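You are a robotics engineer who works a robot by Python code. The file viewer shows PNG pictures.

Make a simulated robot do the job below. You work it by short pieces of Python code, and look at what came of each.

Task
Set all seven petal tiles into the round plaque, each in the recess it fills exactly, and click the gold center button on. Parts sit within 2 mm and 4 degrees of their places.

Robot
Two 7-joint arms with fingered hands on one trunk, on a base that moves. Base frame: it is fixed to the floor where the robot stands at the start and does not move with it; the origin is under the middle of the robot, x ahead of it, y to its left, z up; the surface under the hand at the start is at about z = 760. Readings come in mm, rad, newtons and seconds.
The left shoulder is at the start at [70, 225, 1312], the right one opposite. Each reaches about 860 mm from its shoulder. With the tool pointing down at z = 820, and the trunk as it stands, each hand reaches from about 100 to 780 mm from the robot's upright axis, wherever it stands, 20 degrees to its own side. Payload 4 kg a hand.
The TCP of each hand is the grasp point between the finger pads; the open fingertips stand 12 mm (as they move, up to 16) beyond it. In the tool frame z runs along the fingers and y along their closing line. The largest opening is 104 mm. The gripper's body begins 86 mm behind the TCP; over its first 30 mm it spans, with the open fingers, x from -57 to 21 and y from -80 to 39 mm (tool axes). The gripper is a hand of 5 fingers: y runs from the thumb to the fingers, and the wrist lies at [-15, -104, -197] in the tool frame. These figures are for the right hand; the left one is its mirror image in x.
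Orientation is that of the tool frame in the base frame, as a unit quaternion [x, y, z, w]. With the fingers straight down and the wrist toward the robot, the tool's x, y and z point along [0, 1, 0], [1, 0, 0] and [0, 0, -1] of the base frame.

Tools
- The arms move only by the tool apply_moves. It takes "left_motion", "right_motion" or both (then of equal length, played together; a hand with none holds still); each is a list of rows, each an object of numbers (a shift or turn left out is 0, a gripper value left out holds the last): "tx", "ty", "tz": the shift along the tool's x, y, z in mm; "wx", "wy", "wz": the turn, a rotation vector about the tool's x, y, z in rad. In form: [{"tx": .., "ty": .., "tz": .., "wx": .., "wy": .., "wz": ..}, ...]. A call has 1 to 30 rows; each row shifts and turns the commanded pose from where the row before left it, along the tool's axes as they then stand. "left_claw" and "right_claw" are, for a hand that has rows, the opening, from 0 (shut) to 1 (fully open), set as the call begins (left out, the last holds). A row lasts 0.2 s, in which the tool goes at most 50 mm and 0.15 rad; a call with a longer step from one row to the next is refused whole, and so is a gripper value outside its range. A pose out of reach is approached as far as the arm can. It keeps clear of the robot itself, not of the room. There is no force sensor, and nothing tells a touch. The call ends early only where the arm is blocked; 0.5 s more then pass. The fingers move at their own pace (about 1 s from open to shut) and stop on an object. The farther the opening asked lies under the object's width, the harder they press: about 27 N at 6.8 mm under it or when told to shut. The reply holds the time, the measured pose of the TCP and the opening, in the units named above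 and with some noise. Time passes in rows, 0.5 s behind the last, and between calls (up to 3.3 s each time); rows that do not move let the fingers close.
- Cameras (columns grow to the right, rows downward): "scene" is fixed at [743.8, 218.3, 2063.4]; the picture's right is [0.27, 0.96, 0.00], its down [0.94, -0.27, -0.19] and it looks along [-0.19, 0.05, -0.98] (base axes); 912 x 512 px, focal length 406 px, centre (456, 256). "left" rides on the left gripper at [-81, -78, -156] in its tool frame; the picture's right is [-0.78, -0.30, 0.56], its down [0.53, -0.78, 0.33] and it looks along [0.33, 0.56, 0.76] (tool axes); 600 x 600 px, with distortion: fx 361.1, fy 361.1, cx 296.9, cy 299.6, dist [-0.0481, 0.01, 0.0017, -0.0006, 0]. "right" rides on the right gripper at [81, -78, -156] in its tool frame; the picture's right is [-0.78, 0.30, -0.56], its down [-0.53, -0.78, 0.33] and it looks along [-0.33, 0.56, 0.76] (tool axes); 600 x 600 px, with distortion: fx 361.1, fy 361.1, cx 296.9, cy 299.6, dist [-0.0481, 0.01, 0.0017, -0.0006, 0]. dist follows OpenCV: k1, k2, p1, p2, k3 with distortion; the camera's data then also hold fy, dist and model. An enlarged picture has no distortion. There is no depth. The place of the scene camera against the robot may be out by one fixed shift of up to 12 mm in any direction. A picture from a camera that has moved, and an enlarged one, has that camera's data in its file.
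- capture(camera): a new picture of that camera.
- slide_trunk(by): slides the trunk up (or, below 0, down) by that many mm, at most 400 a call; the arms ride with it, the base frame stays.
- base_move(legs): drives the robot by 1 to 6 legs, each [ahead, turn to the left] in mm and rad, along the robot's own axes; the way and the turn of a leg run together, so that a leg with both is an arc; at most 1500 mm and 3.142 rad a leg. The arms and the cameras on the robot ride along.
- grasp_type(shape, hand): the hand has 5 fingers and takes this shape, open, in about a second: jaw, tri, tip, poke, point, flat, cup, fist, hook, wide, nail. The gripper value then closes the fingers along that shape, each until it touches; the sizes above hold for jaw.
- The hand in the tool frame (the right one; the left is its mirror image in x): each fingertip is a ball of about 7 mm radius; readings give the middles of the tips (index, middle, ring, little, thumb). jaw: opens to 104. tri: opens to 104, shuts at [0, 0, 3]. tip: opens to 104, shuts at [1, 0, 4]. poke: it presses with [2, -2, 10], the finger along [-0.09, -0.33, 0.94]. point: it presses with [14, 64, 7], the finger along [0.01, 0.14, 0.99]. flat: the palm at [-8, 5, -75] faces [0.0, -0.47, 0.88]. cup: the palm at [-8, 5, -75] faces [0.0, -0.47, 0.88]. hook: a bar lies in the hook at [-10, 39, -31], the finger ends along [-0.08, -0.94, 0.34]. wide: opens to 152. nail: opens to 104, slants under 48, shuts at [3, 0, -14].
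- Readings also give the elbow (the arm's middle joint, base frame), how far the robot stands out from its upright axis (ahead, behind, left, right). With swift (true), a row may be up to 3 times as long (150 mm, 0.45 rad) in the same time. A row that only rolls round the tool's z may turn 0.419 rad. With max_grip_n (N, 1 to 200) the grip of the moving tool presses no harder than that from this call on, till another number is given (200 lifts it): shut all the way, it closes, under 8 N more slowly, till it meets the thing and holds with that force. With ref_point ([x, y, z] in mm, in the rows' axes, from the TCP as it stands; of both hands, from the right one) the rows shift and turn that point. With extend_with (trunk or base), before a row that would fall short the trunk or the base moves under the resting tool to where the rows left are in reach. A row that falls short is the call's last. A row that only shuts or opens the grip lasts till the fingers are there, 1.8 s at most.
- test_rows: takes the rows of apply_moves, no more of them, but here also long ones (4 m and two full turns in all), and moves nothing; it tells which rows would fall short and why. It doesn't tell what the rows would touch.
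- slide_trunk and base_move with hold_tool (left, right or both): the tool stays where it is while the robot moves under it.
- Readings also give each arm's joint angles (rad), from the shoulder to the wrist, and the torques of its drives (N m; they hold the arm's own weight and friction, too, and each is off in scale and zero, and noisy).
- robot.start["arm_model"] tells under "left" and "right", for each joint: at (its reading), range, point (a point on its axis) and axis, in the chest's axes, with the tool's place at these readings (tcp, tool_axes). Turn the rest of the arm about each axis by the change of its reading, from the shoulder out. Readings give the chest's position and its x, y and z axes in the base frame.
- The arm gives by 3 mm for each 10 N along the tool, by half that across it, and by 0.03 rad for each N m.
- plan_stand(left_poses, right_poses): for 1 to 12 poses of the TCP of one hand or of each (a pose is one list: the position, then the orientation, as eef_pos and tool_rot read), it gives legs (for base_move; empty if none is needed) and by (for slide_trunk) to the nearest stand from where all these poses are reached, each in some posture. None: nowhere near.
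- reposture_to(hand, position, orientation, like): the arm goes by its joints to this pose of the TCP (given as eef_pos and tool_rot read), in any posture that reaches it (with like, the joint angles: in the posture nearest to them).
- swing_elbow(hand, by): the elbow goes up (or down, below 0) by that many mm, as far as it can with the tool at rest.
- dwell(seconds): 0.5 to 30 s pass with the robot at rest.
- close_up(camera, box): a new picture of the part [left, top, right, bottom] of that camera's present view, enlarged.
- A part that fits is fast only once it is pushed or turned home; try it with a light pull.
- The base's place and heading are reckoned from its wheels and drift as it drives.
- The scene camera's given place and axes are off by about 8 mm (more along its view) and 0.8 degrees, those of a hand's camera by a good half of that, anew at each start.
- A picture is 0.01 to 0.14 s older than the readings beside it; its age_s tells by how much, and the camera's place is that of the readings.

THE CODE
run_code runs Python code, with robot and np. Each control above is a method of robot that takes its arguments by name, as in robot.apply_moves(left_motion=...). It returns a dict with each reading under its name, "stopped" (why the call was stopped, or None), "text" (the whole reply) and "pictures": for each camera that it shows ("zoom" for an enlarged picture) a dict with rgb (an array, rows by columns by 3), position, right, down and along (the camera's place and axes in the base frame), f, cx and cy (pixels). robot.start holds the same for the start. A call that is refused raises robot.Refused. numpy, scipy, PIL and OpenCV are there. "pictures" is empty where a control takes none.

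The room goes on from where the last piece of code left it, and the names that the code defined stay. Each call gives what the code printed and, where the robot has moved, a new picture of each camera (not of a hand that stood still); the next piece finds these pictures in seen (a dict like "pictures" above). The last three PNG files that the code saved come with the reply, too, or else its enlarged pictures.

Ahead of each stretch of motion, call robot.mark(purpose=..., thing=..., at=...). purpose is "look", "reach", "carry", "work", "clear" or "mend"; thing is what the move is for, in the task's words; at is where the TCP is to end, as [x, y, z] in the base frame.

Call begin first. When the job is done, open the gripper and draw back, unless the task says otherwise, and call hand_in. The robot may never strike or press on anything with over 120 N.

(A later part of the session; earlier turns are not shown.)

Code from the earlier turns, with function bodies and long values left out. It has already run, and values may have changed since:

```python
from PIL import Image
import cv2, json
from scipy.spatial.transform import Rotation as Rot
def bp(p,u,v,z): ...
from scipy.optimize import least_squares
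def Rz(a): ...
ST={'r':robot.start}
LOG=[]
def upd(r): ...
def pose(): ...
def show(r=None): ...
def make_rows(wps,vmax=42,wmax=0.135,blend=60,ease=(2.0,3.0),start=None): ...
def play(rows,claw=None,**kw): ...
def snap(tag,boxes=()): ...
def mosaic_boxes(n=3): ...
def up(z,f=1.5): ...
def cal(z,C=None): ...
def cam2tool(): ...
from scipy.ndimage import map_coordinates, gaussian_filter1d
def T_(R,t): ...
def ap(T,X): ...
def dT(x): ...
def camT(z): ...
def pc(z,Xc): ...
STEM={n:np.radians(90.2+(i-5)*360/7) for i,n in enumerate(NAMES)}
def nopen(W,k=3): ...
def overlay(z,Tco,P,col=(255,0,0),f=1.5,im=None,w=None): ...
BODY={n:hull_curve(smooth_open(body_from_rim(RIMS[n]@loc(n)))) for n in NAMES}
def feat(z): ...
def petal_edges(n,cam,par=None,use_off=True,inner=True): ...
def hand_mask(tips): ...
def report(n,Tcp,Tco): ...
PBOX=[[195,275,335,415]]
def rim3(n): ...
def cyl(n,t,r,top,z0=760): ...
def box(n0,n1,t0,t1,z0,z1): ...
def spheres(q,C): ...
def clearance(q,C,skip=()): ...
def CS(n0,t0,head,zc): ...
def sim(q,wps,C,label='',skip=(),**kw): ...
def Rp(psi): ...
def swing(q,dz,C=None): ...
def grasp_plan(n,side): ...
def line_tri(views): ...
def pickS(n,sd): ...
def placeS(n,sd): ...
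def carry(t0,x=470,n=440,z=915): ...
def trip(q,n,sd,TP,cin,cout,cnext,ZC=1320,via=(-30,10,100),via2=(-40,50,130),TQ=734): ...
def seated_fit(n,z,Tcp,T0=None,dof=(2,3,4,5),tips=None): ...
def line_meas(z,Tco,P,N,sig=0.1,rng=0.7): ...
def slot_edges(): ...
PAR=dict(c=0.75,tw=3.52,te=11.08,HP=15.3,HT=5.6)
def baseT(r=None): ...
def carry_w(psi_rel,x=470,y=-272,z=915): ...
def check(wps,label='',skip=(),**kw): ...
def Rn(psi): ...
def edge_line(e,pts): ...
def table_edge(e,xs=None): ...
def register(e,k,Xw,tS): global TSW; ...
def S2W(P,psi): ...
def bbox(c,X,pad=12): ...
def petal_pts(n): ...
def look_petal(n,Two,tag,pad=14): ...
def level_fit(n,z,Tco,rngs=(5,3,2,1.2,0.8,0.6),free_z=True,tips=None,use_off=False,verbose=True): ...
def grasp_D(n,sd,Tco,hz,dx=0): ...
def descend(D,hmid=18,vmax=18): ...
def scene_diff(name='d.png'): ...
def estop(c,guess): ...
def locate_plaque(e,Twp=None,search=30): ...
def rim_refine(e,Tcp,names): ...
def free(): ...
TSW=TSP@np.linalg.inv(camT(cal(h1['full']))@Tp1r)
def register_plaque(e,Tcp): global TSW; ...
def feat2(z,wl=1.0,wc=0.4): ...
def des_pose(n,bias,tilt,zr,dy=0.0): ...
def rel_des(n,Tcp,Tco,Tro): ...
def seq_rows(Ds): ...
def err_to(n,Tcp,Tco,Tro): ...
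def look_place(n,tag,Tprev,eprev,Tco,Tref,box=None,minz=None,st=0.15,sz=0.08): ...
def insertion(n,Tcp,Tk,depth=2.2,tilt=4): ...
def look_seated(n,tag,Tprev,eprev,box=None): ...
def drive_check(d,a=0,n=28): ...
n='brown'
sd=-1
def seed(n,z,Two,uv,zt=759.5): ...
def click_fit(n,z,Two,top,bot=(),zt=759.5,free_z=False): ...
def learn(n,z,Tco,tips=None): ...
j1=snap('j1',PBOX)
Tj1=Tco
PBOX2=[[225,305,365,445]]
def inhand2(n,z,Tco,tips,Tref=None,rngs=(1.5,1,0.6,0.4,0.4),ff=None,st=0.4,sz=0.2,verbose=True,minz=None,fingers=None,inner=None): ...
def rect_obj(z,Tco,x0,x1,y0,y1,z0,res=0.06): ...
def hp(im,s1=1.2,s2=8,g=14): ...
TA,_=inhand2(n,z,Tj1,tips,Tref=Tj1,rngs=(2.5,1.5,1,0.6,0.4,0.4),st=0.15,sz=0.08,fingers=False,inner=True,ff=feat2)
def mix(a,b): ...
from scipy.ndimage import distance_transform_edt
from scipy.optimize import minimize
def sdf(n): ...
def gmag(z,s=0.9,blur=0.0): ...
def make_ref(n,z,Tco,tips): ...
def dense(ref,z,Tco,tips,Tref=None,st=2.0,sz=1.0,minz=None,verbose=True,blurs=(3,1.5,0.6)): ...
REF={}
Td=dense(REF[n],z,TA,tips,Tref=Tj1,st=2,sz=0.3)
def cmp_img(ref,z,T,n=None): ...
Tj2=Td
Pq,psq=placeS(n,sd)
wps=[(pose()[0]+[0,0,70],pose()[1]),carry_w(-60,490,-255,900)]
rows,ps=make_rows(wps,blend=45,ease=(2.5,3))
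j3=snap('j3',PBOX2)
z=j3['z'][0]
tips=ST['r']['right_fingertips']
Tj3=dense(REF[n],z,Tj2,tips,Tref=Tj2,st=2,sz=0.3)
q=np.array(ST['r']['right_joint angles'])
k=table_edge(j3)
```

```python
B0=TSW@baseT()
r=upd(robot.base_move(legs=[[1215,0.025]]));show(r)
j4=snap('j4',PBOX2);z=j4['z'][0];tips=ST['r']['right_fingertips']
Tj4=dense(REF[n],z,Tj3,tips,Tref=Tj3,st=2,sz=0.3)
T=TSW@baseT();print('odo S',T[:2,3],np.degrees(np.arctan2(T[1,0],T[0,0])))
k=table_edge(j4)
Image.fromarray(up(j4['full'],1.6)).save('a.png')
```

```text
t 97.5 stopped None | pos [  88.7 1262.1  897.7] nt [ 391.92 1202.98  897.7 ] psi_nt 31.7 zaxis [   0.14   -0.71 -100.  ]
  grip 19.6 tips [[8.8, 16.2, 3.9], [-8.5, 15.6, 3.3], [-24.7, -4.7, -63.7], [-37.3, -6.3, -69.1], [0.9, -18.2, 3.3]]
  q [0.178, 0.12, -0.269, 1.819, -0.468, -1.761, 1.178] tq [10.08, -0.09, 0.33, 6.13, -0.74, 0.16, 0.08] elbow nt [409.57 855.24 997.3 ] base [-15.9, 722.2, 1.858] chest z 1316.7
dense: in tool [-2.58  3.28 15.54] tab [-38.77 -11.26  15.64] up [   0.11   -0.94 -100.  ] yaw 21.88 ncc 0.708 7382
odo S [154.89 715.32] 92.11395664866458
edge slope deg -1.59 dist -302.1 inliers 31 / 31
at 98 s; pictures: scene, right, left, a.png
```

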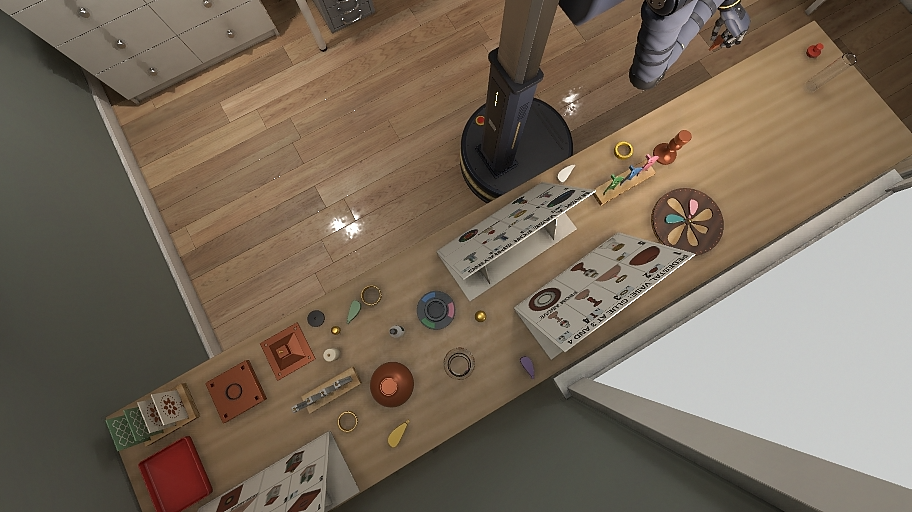

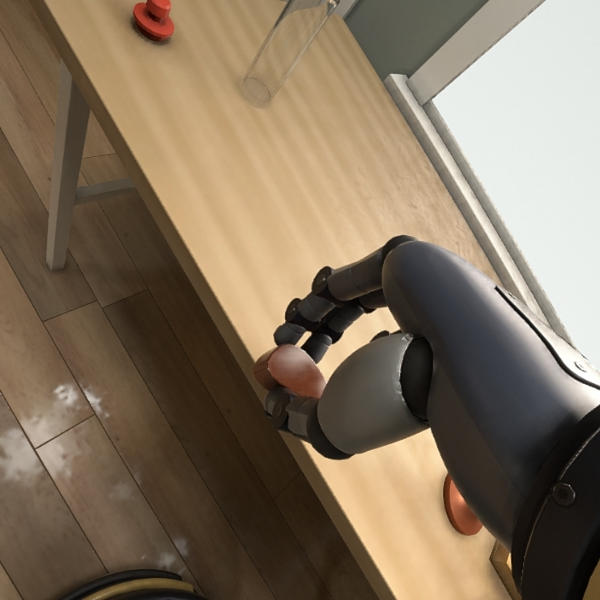

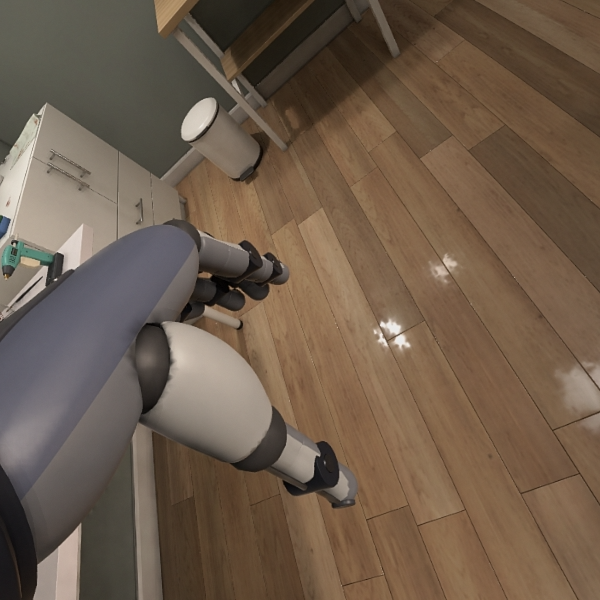

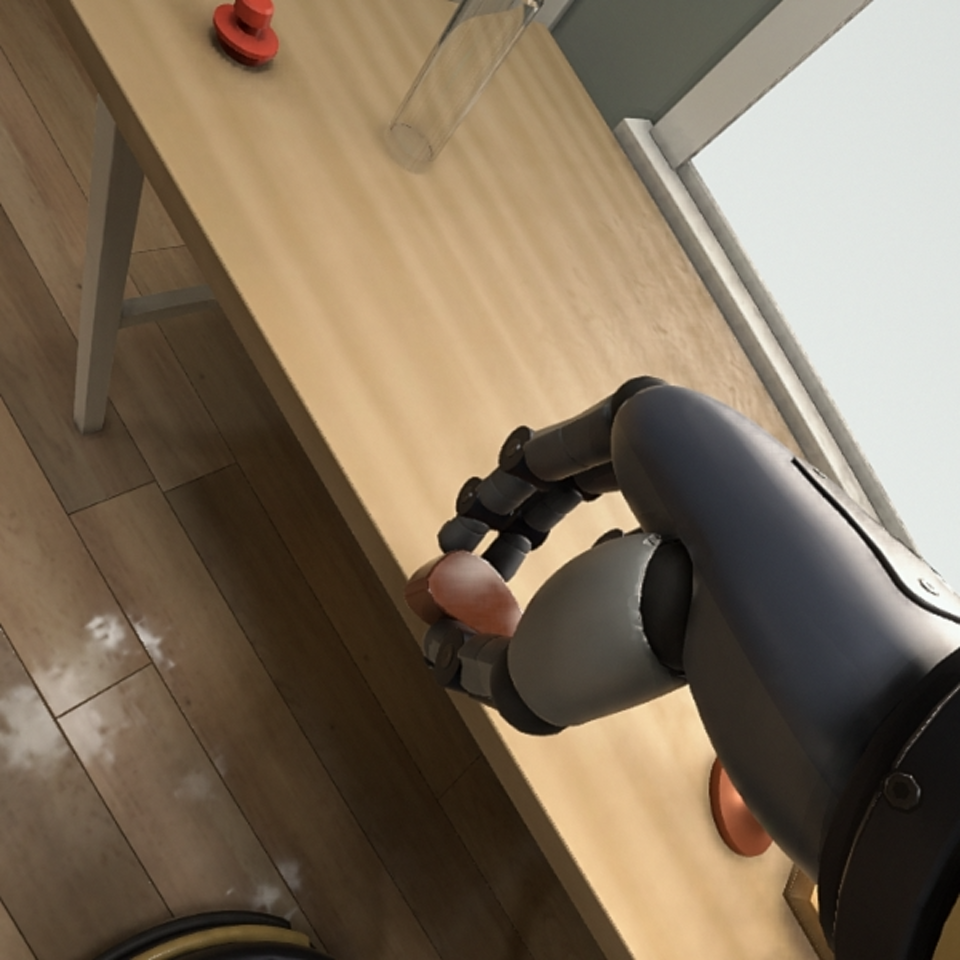

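```python
c=cal(j4['full'])
pts=np.array([np.ravel(bp(c,u/1.6,v/1.6,763)) for u,v in [(716,760),(710,785),(712,810),(720,835),(733,851),(750,856),(766,850)]])
s=least_squares(lambda x:np.hypot(*(pts[:,:2]-x[:2]).T)-x[2],[*pts[:,:2].mean(0),30]);print(s.x,s.fun)
register(j4,k,np.r_[s.x[:2],760],962);print('stick',ap(TSW,np.r_[s.x[:2],760]),'red',ap(TSW,bp(c,246/1.6,42/1.6,768)))
wps=[S2W([700,1100,865],-15),S2W(Pq+[0,5,45],psq)]
check(wps,'swing',blend=80)
```

```text
[ 366.59 1045.12   40.14] [-1.03  0.53  0.7   0.83 -0.63 -1.91  1.52]
base in S [149. 748.] 91.59
stick [[601.55 962.   760.  ]] red [[ 551.6  1623.07  768.  ]]
swing          rows 17 q [-0.19  0.51  0.91  1.3  -0.18 -1.52  1.47] err 0.0 marg j6 0.23 elbow [ 544.  784. 1040.] [(85, 'sill', 'hand'), (96, 'stick', 'hand'), (108, 'stencils', 'fore')]
at 98 s; pictures: none, as the robot has not moved
```

```python
robot.mark(purpose='carry',thing='brown petal tile',at=[float(x) for x in S2W(Pq,psq)[0]])
rows,ps=make_rows(wps,blend=80);play(rows)
j5=snap('j5',mosaic_boxes(3)+PBOX2);tips=ST['r']['right_fingertips']
Tp=locate_plaque(j5);Tp=rim_refine(j5,Tp,free());register_plaque(j5,Tp)
Tk=dense(REF[n],j5['z'][9],Tj4,tips,Tref=Tj4,st=2,sz=0.3);report(n,Tp,Tk)
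Image.fromarray(cmp_img(REF[n],j5['z'][9],Tk)).save('a.png')
im=overlay(j5['z'][9],Tp,rim3(n),(0,255,0));Image.fromarray(np.hstack([im,up(j5['z'][9])])).save('b.png')
```

```text
t 101.3 stopped None | pos [ 646.7 1063.5  829.3] nt [885.16 875.07 829.3 ] psi_nt -43.9 zaxis [  -0.03    0.45 -100.  ]
  grip 19.4 tips [[8.8, 16.2, 3.9], [-8.5, 15.6, 3.3], [-24.7, -4.7, -63.7], [-37.3, -6.3, -69.1], [-1.4, -18.5, 2.6]]
  q [-0.175, 0.506, 0.918, 1.288, -0.197, -1.511, 1.459] tq [0.97, 13.26, 1.86, 5.84, -0.87, 0.0, 0.11] elbow nt [ 551.24  748.52 1039.1 ] base [-15.8, 721.8, 1.858] chest z 1317.2
coarse 5.14 0.0 [-3. -1. -0.]
dots 23 23 median res mm 0.013 max 0.08
plaque [ 607.18 1021.87  777.99] [ -0.03  -0.07 100.  ] 1.12
rim shift -0.001 [ 0.01 -0.01] 358 med 0.037
base in S [153. 747.] 91.77
dense: in tool [-2.55  3.44 15.57] tab [-38.9  -10.68  15.44] up [  0.89  -1.39 -99.99] yaw 21.22 ncc 0.722 7968
brown tab end d [ 7.11  2.6  37.42] round end d [ 7.21  1.68 37.15] rot deg [-0.74  0.2  -0.95]
at 101 s; pictures: scene, right, a.png, b.png
```

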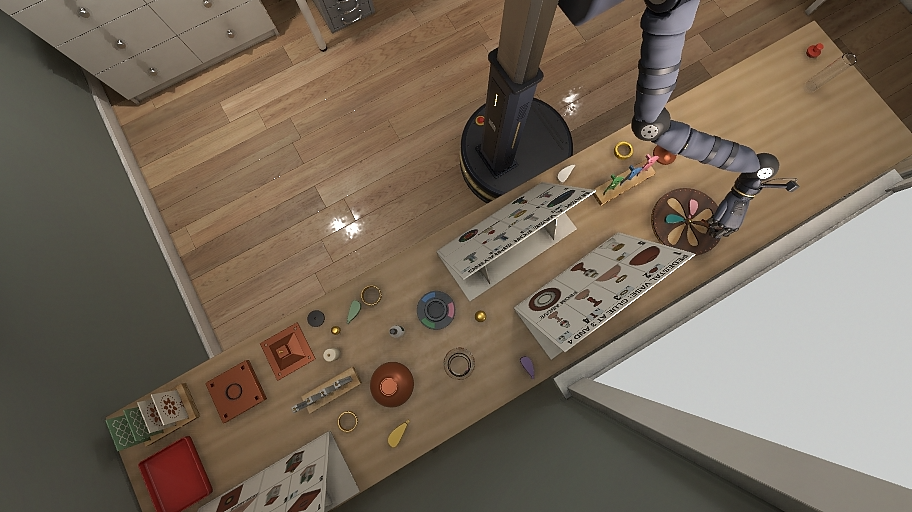

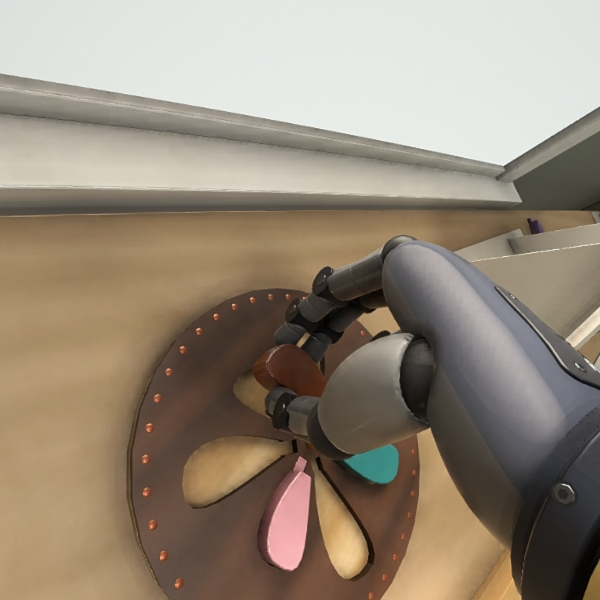

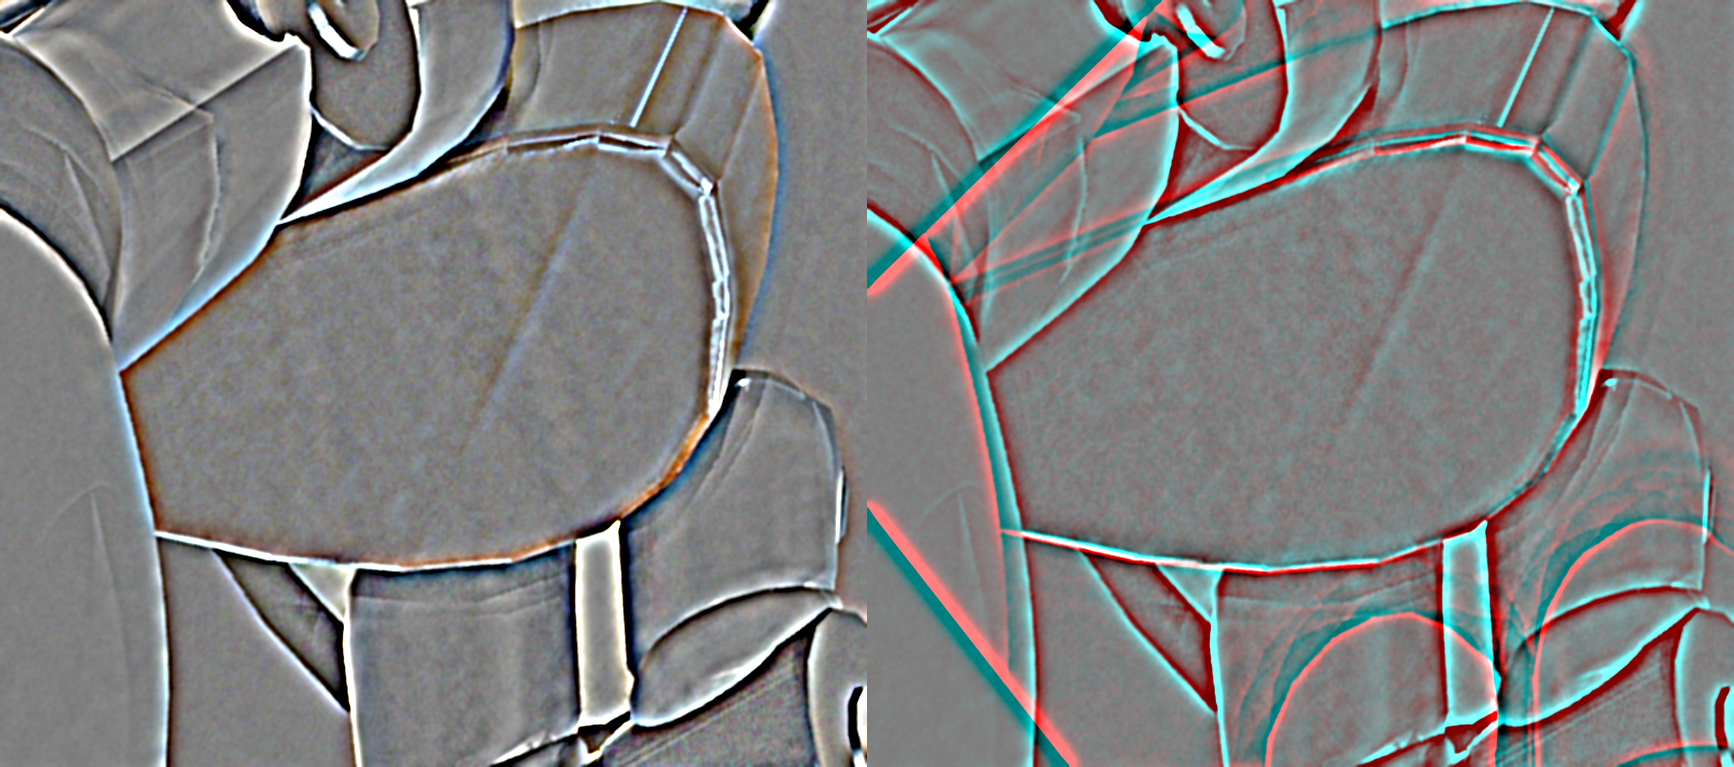

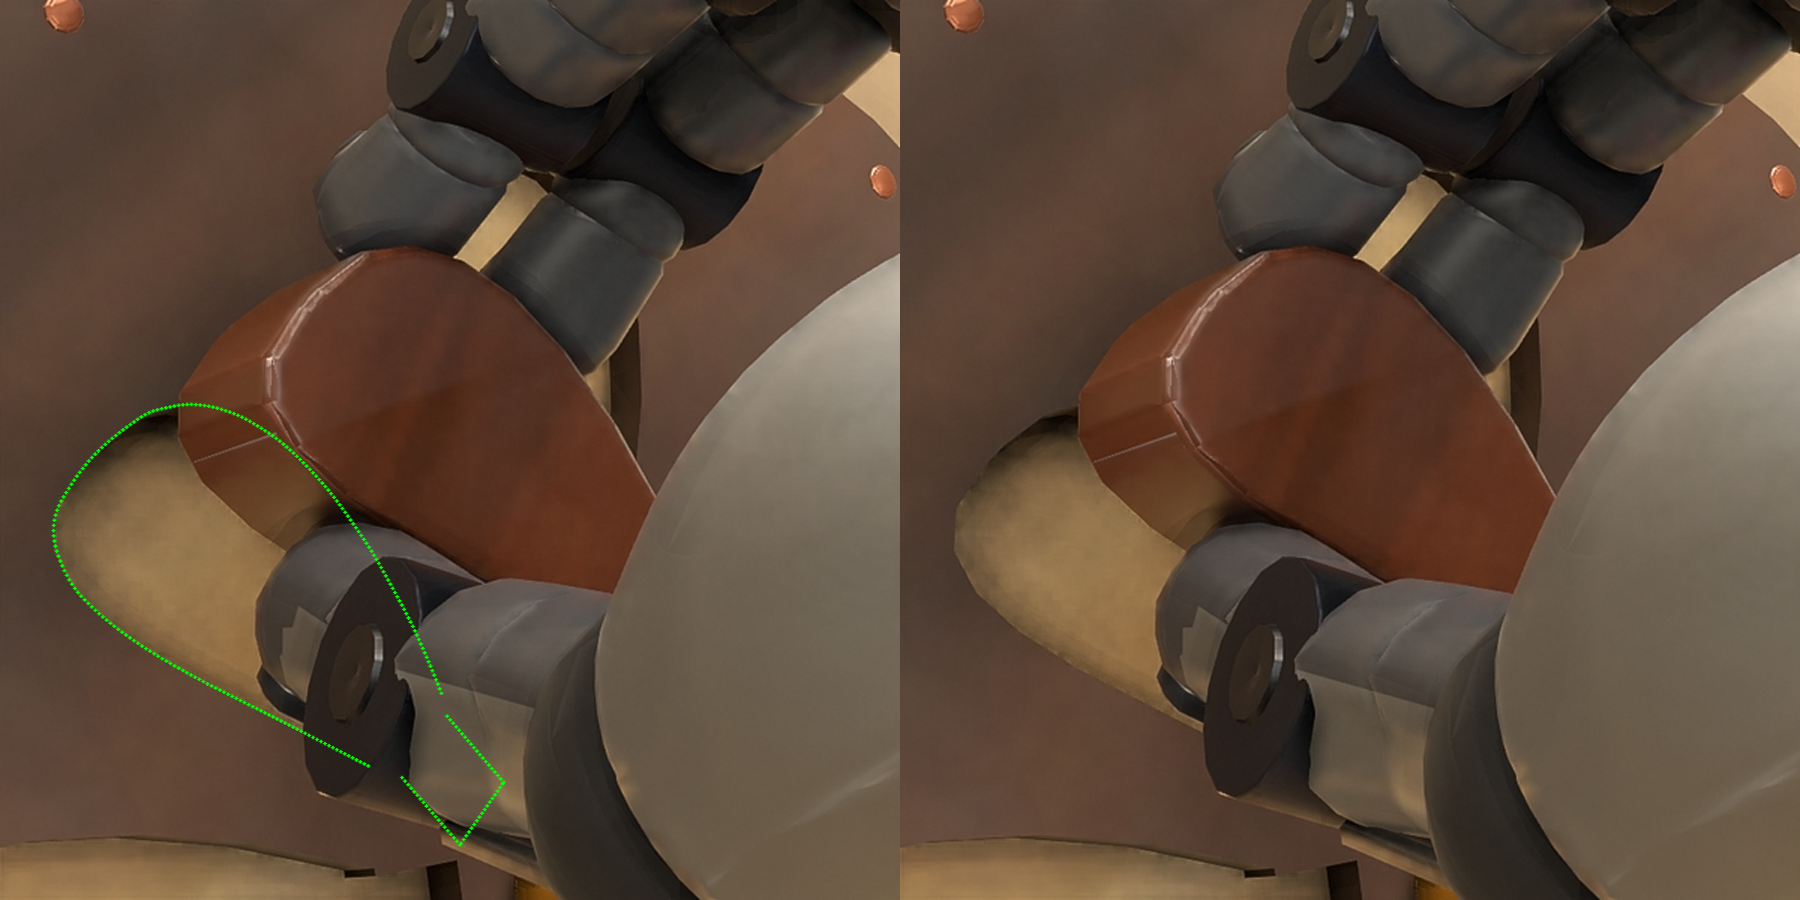

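```python
def cmp2(ref,z,T,box=(28,70,-14,28),res=0.047,g=10):
    a=rect_obj(ref['z'],ref['T'],*box,15.1,res);b=rect_obj(z,T,*box,15.1,res);return np.hstack([hp(a,1.2,10,g),hp(b,1.2,10,g)])
im=cmp2(REF[n],j5['z'][9],Tk);print(im.shape)
Image.fromarray(im).save('a.png')
```

```text
(894, 1788, 3)
at 101 s; pictures: a.png
```

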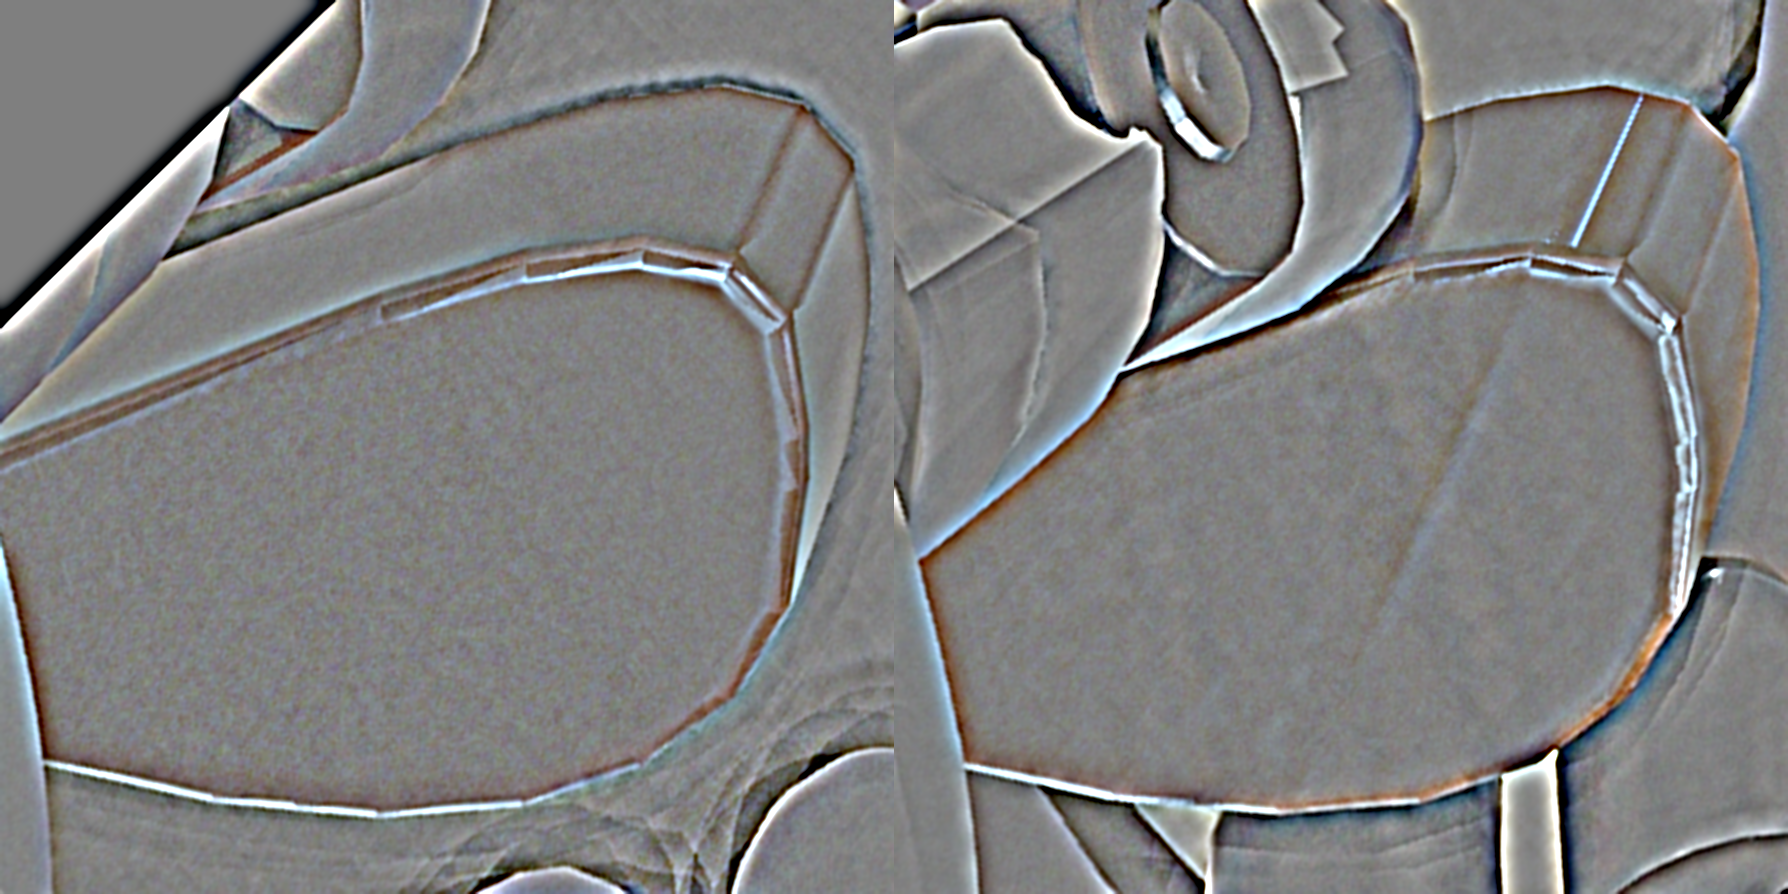

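```python
def kp_fit(ref,z,T,kps,lines=(),box=(28,70,-14,28),res=0.047,st=2.5,sz=0.4,Tref=None):
    W=int(np.ceil((box[1]-box[0])/res));Ttc=T_(*cam2tool());Tref=T if Tref is None else Tref
    def pl(u,v): return np.array([box[0]+u*res,box[3]-v*res,15.1])
    def p3(u,v,h): o=np.linalg.inv(ref['T'])[:3,3];d=pl(u,v)-o;return o+d*(h-o[2])/d[2]
    al=list(kps)+list(lines);X=np.array([p3(a[0],a[1],a[4]) for a in al]);Y=np.array([pl(a[2]-W,a[3]) for a in al]);nk=len(kps)
    piv=ap(np.linalg.inv(Ttc@Tref),[0,0,3])[0];Tp_=T_(np.eye(3),piv);Ti=T_(np.eye(3),-piv);o=np.linalg.inv(T)[:3,3]
    def f(x):
        M=Tp_@dT(x)@Ti;d=ap(M,X)-o;Q=o+d*((15.1-o[2])/d[:,2:]);r=(Q-Y)[:,:2]
        E=np.linalg.inv(Tref@Tp_)@T@M@Tp_;w=np.degrees(Rot.from_matrix(E[:3,:3]).as_rotvec())
        return np.r_[r[:nk].ravel()/0.08,r[nk:,1]/0.06,w[:2]/st,E[2,3]/sz]
    s=least_squares(f,np.zeros(6),loss='soft_l1',f_scale=1.5);T=T@Tp_@dT(s.x)@Ti;W=Ttc@T
    print('kp: in tool',ap(W,[50,0,0])[0],'tab',ap(W,[11,0,0])[0],'up',W[:3,2]*100,'yaw',np.degrees(np.arctan2(W[1,0],W[0,0])).round(2),'res',s.fun.round(1));return T
Tk2=kp_fit(REF[n],j5['z'][9],Tk,[(526,269,1414,273,15),(642,258,1529,262,15),(731,268,1618,271,15),(787,318,1678,319,15),(795,485,1690,488,15),(525,803,1420,800,15.1),(803,104,1690,103,0.1),(855,160,1738,152,0.1),(722,85,1606,85,0.1)],[(75,770,969,767,15.1),(210,800,1104,797,15.1),(377,815,1271,811,15.1)],Tref=Tj2)
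Tk3=dense(REF[n],j5['z'][9],Tk2,tips,Tref=Tk2,st=1,sz=0.3,blurs=(0.6,))
for ff_ in (feat,feat2): inhand2(n,j5['z'][9],Tk2,tips,Tref=Tk2,rngs=(0.6,0.4,0.4),st=1,sz=0.2,fingers=False,ff=ff_)
Image.fromarray(cmp_img(REF[n],j5['z'][9],Tk2)).save('a.png')
```

```text
kp: in tool [-2.3   3.03 15.43] tab [-38.74 -10.86  15.57] up [  -0.63    0.64 -100.  ] yaw 20.87 res [ 0.1  0.   0.8  0.1  0.9 -0.3 -1.  -1.1 -2.2  1.3  0.2  0.3 -1.3  0.9  1.5 -2.8  0.2  1.3 -0.4  0.1 -0.3 -0.4 -0.1  0. ]
dense: in tool [-2.36  3.26 15.42] tab [-38.76 -10.73  15.44] up [   0.09   -0.4  -100.  ] yaw 21.02 ncc 0.722 7947
in tool [-2.28  3.11 15.46] tab [-38.62 -11.04  15.43] up [ -0.47   1.4  -99.99] yaw 21.28 med 0.03 p90 0.085 n 133
in tool [-2.24  3.3  15.37] tab [-38.83 -10.19  15.45] up [  -0.29    0.21 -100.  ] yaw 20.23 med 0.037 p90 0.092 n 136
at 101 s; pictures: a.png
```

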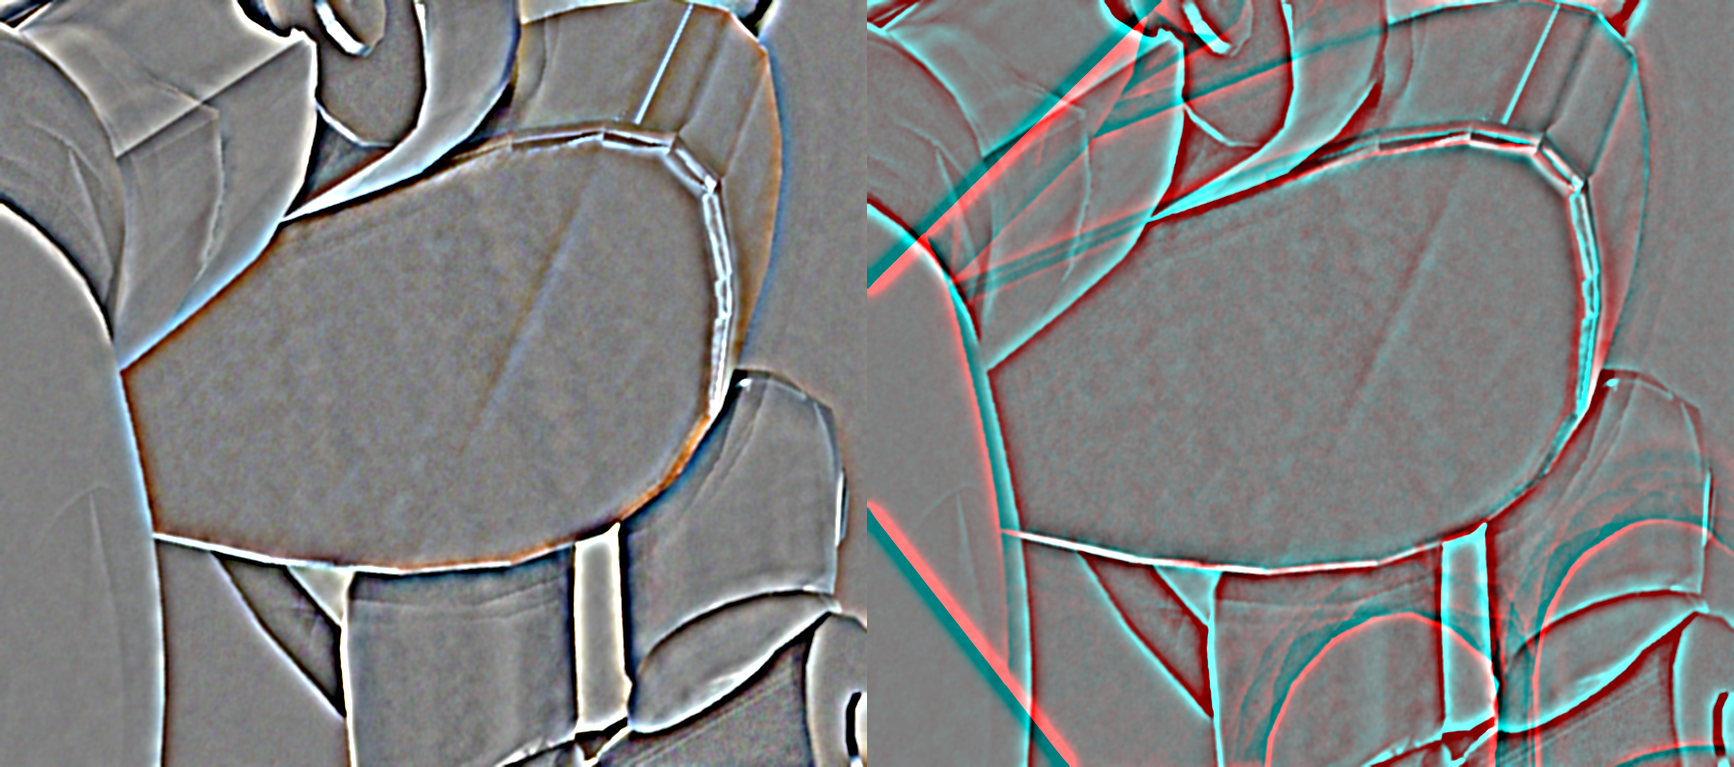

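```python
def look_place(n,tag,Tprev,eprev,Tco,box=None,minz=None,st=0.7,sz=0.3,ref=None):
    e=snap(tag,mosaic_boxes(3)+(box or PBOX));z=e['z'][9];tips=ST['r']['right_fingertips']
    Tcp=locate_plaque(e,camT(cal(eprev['full']))@Tprev,search=6);Tcp=rim_refine(e,Tcp,[m for m in free() if m!=n])
    Tk=dense(ref or REF[n],z,Tco,tips,Tref=Tco,st=st,sz=sz,minz=minz);report(n,Tcp,Tk)
    P,N,kind,idx=petal_edges(n,np.linalg.inv(Tk)[:3,3],inner=False)
    im=overlay(z,Tcp,rim3(n),(0,255,0),im=overlay(z,Tk,P));Image.fromarray(np.hstack([im,up(z)])).save('a.png')
    return e,Tcp,Tk
Tk=Tk2;refB=make_ref(n,j5['z'][9],Tk,tips)
D=rel_des(n,Tp,Tk,des_pose(n,-0.8,4,3.0));print(D[:3,3],np.degrees(Rot.from_matrix(D[:3,:3]).as_rotvec()))
play(descend(D,hmid=15,vmax=14))
j6,Tp6,Tk6=look_place(n,'j6',Tp,j5,Tk,PBOX2,ref=refB)
err_to(n,Tp6,Tk6,des_pose(n,-0.8,4,3.0))
```

```text
[-7.25 -0.21 33.47] [ 0.59 -4.25 -0.6 ]
t 102.6 stopped None | pos [ 643.3 1058.2  797.7] nt [880.57 870.75 797.7 ] psi_nt -43.5 zaxis [ -4.56  -5.67 -99.74]
  grip 19.4 tips [[8.8, 16.2, 3.9], [-8.5, 15.6, 3.3], [-24.7, -4.7, -63.7], [-37.3, -6.3, -69.1], [-1.4, -18.5, 2.6]]
  q [-0.145, 0.531, 0.864, 1.147, -0.188, -1.471, 1.463] tq [2.32, 14.15, 1.93, 5.72, -0.81, -0.11, 0.12] elbow nt [ 558.65  758.42 1040.3 ] base [-15.8, 721.8, 1.858] chest z 1317.5
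coarse 4.92 0.0 [1. 0. 0.]
dots 21 21 median res mm 0.02 max 4.52
plaque [ 607.81 1021.73  778.46] [ -0.11   0.06 100.  ] 1.02
rim shift 0.01 [ 0.04 -0.03] 256 med 0.03
dense: in tool [-2.35  3.15 15.43] tab [-38.89 -10.47  15.6 ] up [  -0.5     0.05 -100.  ] yaw 20.45 ncc 0.784 7861
brown tab end d [-0.48  0.22  7.32] round end d [-0.66  0.5   3.29] rot deg [-0.7   4.1   0.32]
error: tab [0.18 0.27 0.5 ] round [0.14 0.56 0.35]
at 103 s; pictures: scene, right, a.png
```

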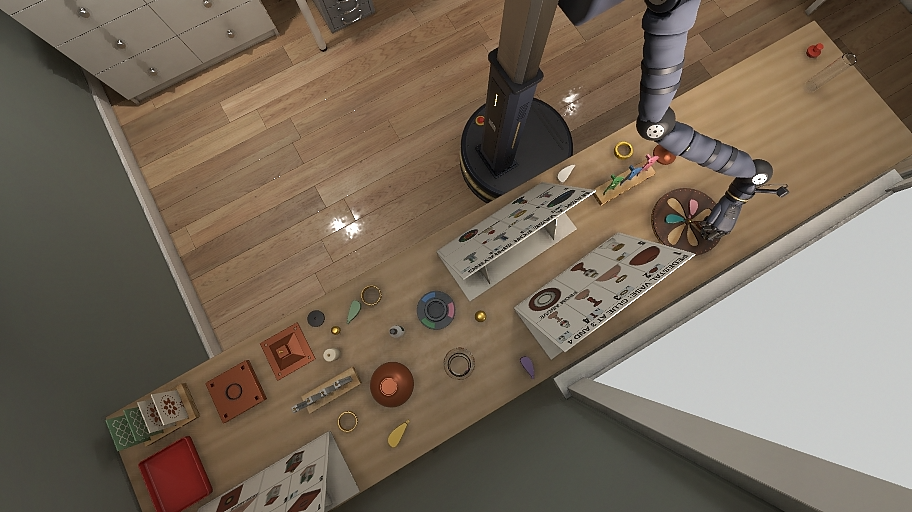

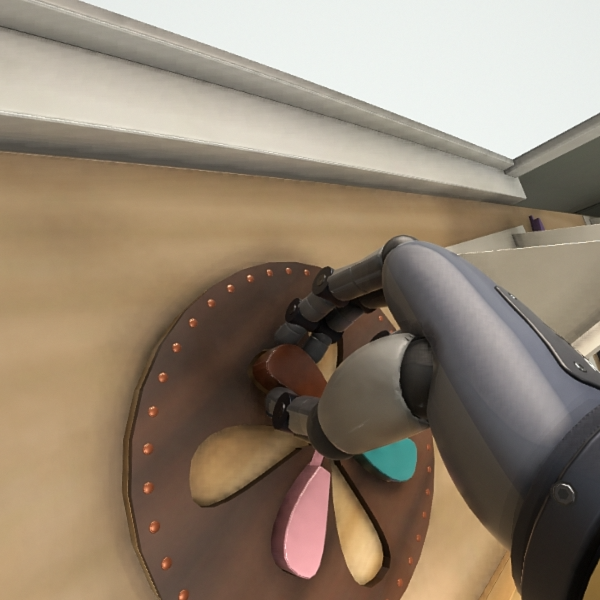

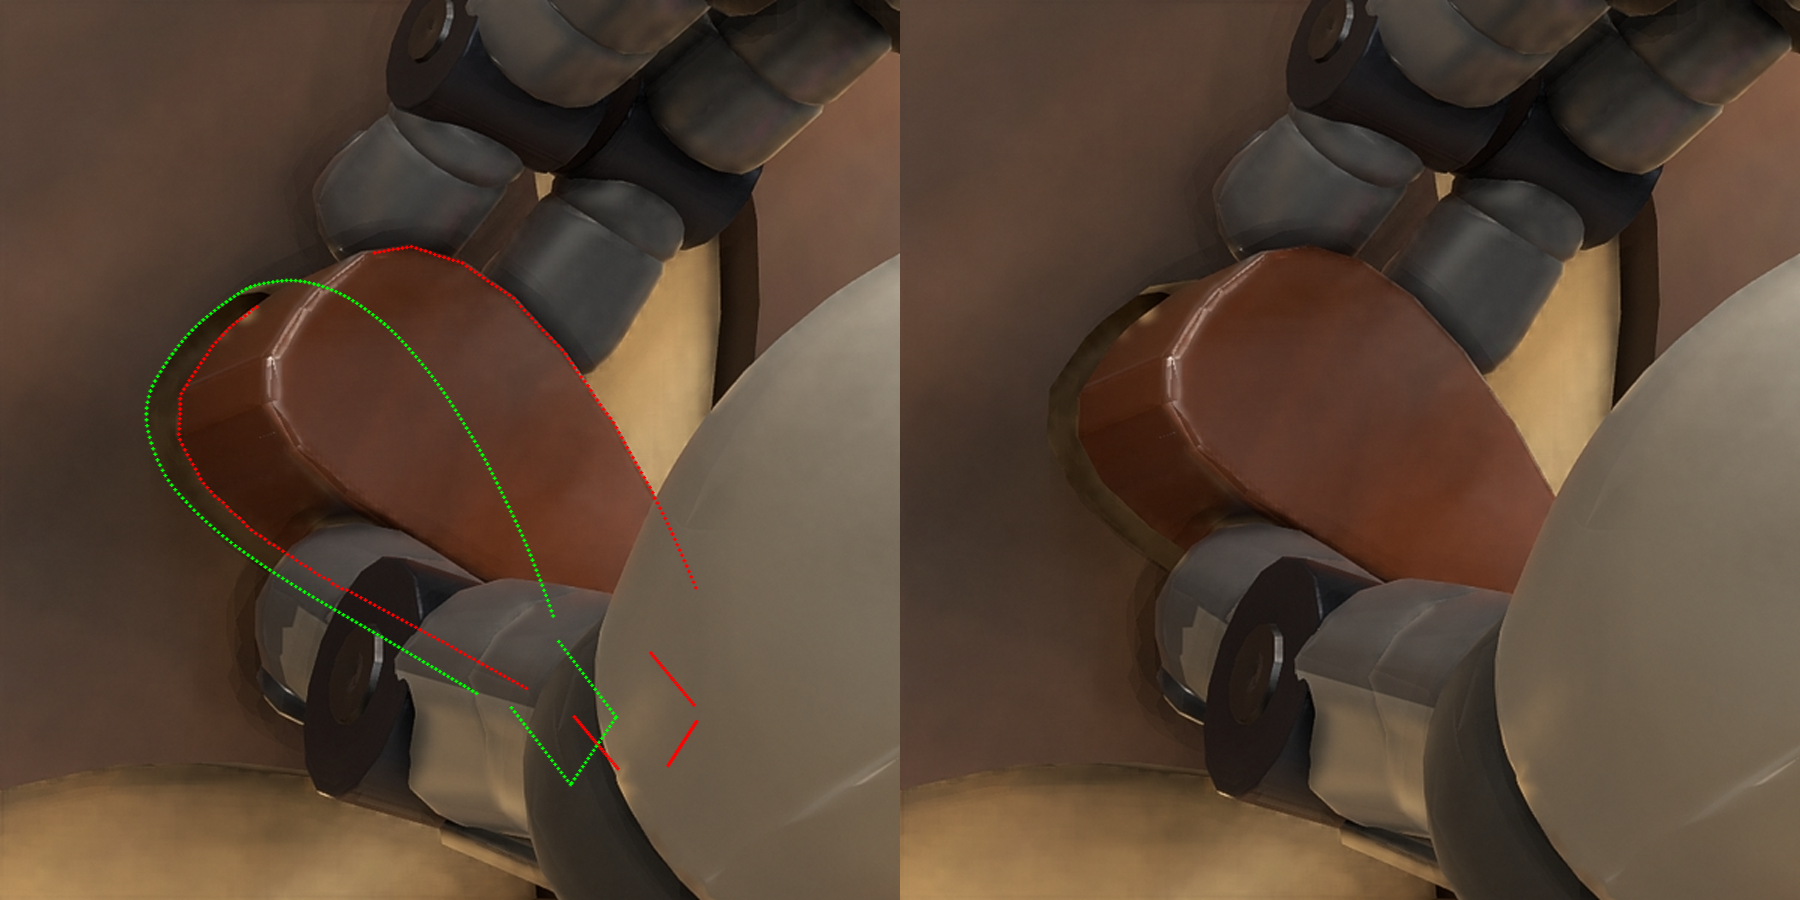

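```python
err_to(n,Tp6,Tk,des_pose(n,-0.8,4,3.0))
play(insertion(n,Tp6,Tk,2.3))
j7,Tp7,Tk7=look_place(n,'j7',Tp6,j6,Tk,PBOX2,minz=3,ref=refB);report(n,Tp7,Tk)
```

```text
error: tab [0.18 0.68 0.52] round [0.19 0.57 0.36]
t 104.2 stopped None | pos [ 642.4 1056.3  789.9] nt [879.24 869.13 789.9 ] psi_nt -42.8 zaxis [   0.45    0.03 -100.  ]
  grip 16.8 tips [[9.1, 16.8, 4.1], [-8.5, 15.6, 3.3], [-24.7, -4.7, -63.7], [-37.3, -6.3, -69.1], [0.5, -17.8, 4.1]]
  q [-0.18, 0.482, 0.878, 1.199, -0.208, -1.401, 1.51] tq [1.51, 12.48, 2.05, 4.79, -0.69, -0.37, 0.0] elbow nt [ 541.95  746.   1035.3 ] base [-15.8, 721.8, 1.858] chest z 1317.5
coarse 3.75 -0.5 [0. 1. 0.]
dots 19 19 median res mm 0.015 max 0.06
plaque [ 607.64 1022.62  778.15] [ -0.21  -0.05 100.  ] 1.09
rim shift 0.043 [ 0.06 -0.03] 196 med 0.035
dense: in tool [-1.5   2.99 15.37] tab [-37.83 -11.19  15.06] up [  1.05  -0.5  -99.99] yaw 21.32 ncc 0.739 6355
brown tab end d [-0.78 -0.27 -1.94] round end d [-0.77 -0.37 -2.41] rot deg [-0.71  0.4  -0.11]
brown tab end d [-1.51 -0.9  -2.44] round end d [-1.55 -0.57 -2.17] rot deg [ 0.24 -0.25  0.34]
at 104 s; pictures: scene, right, a.png
```

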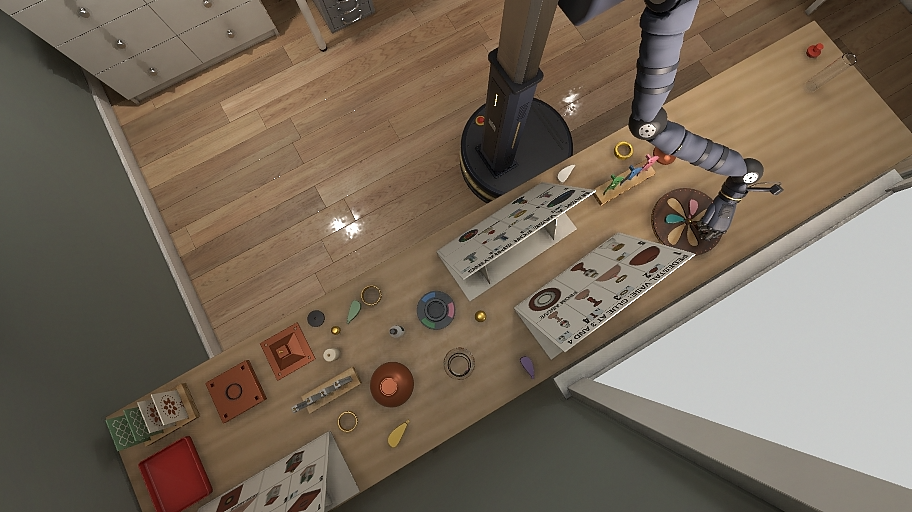

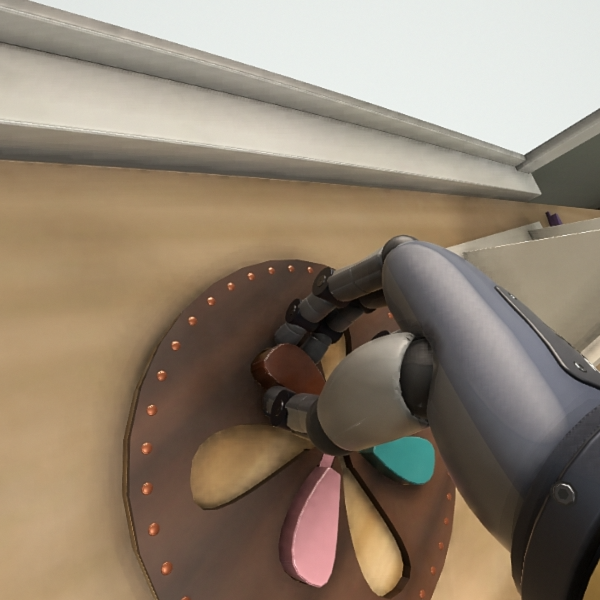

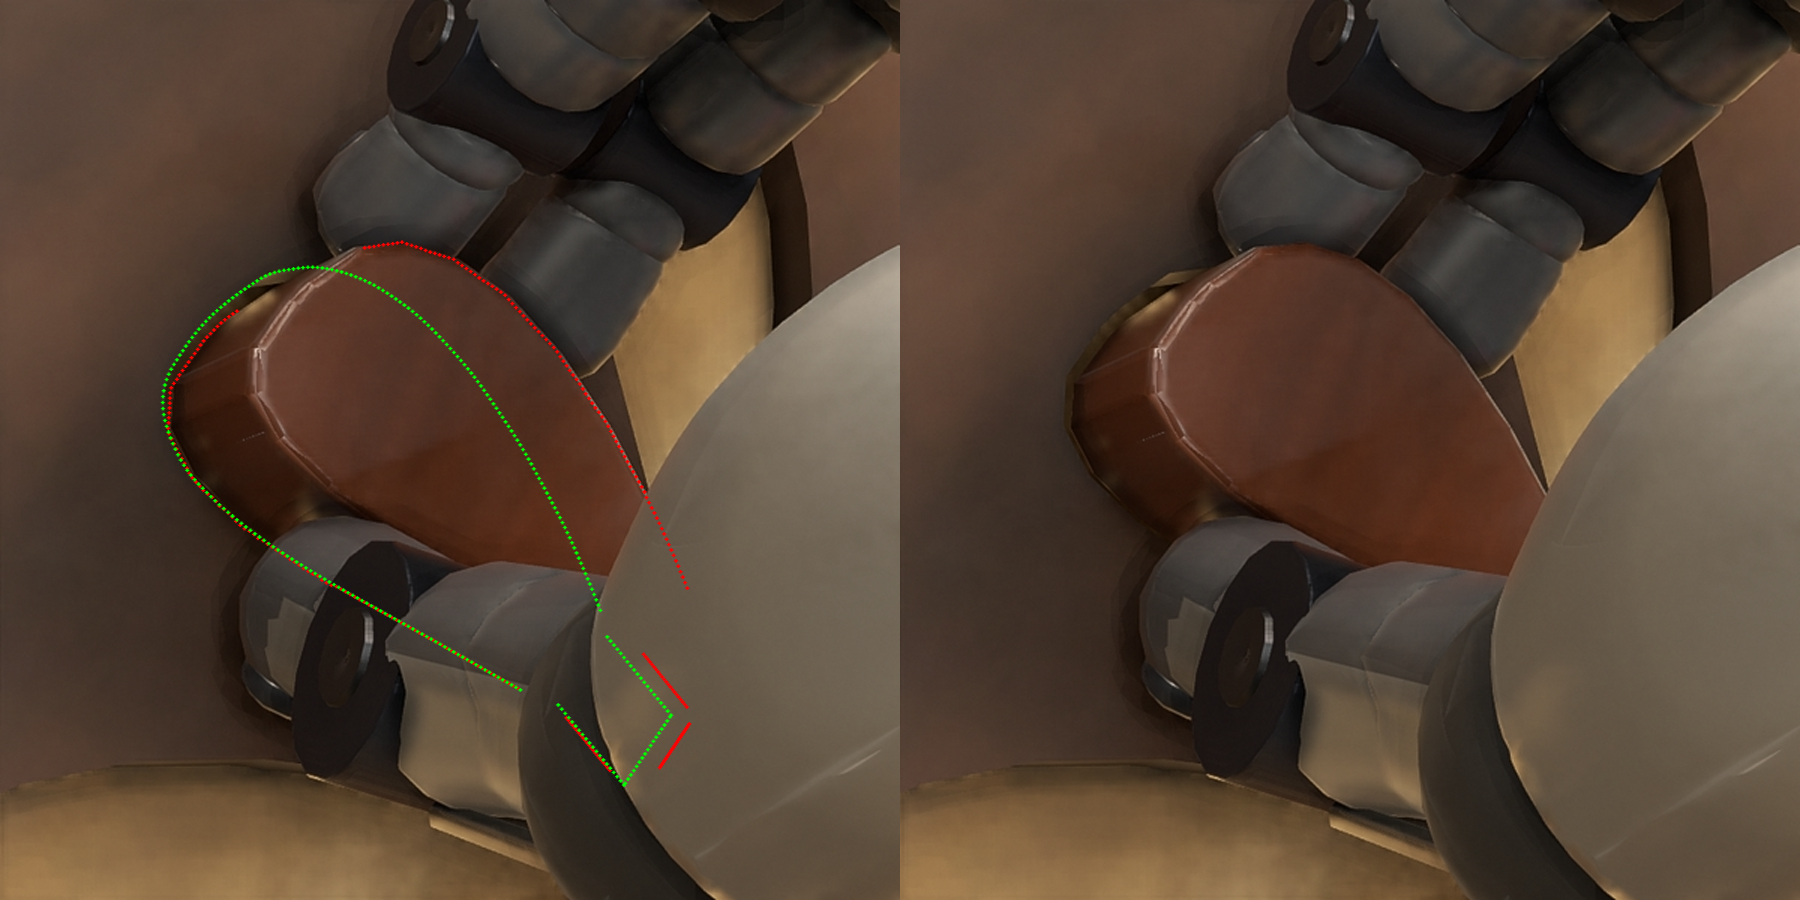

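```python
robot.mark(purpose='clear',thing='brown petal tile',at=[float(x) for x in carry_w(-55,490,-255,900)[0]])
play([dict()],claw=36/104)
j8,Tp8=look_seated(n,'j8',Tp7,j7,PBOX2)
Ts=dense(REF[n],j8['z'][9],Tp8@T_(Rz(STEM[n]),[0,0,-5.9]),ST['r']['right_fingertips'],st=2,sz=2,minz=7);report(n,Tp8,Ts)
```

```text
t 105.7 stopped None | pos [ 641.8 1056.1  791.5] nt [878.61 869.08 791.5 ] psi_nt -42.9 zaxis [   0.65   -0.31 -100.  ]
  grip 36.0 tips [[8.2, 24.4, 4.1], [-8.8, 24.9, 4.2], [-24.6, -6.9, -56.5], [-35.8, -9.1, -62.9], [0.3, -26.8, 2.7]]
  q [-0.18, 0.482, 0.876, 1.196, -0.209, -1.4, 1.511] tq [1.4, 12.21, 1.79, 5.27, -0.7, -0.07, 0.04] elbow nt [ 543.35  749.15 1036.7 ] base [-15.8, 721.8, 1.858] chest z 1317.5
coarse 4.29 -0.5 [0. 0. 0.]
dots 19 19 median res mm 0.017 max 0.09
plaque [ 606.78 1023.26  778.95] [ -0.33   0.07 100.  ] 1.12
brown tab end d [-0.54  0.94 -6.  ] round end d [-0.33 -1.22 -6.  ] rot deg [-0.   -0.   -2.24]
dense: in tool [-2.37  4.62 19.74] tab [-38.05 -11.14  19.33] up [  2.75  -3.65 -99.9 ] yaw 23.83 ncc 0.671 8351
brown tab end d [-1.05 -0.49 -6.98] round end d [-0.82 -3.   -7.86] rot deg [-2.88  0.64 -2.57]
at 106 s; pictures: scene, right, a.png
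```

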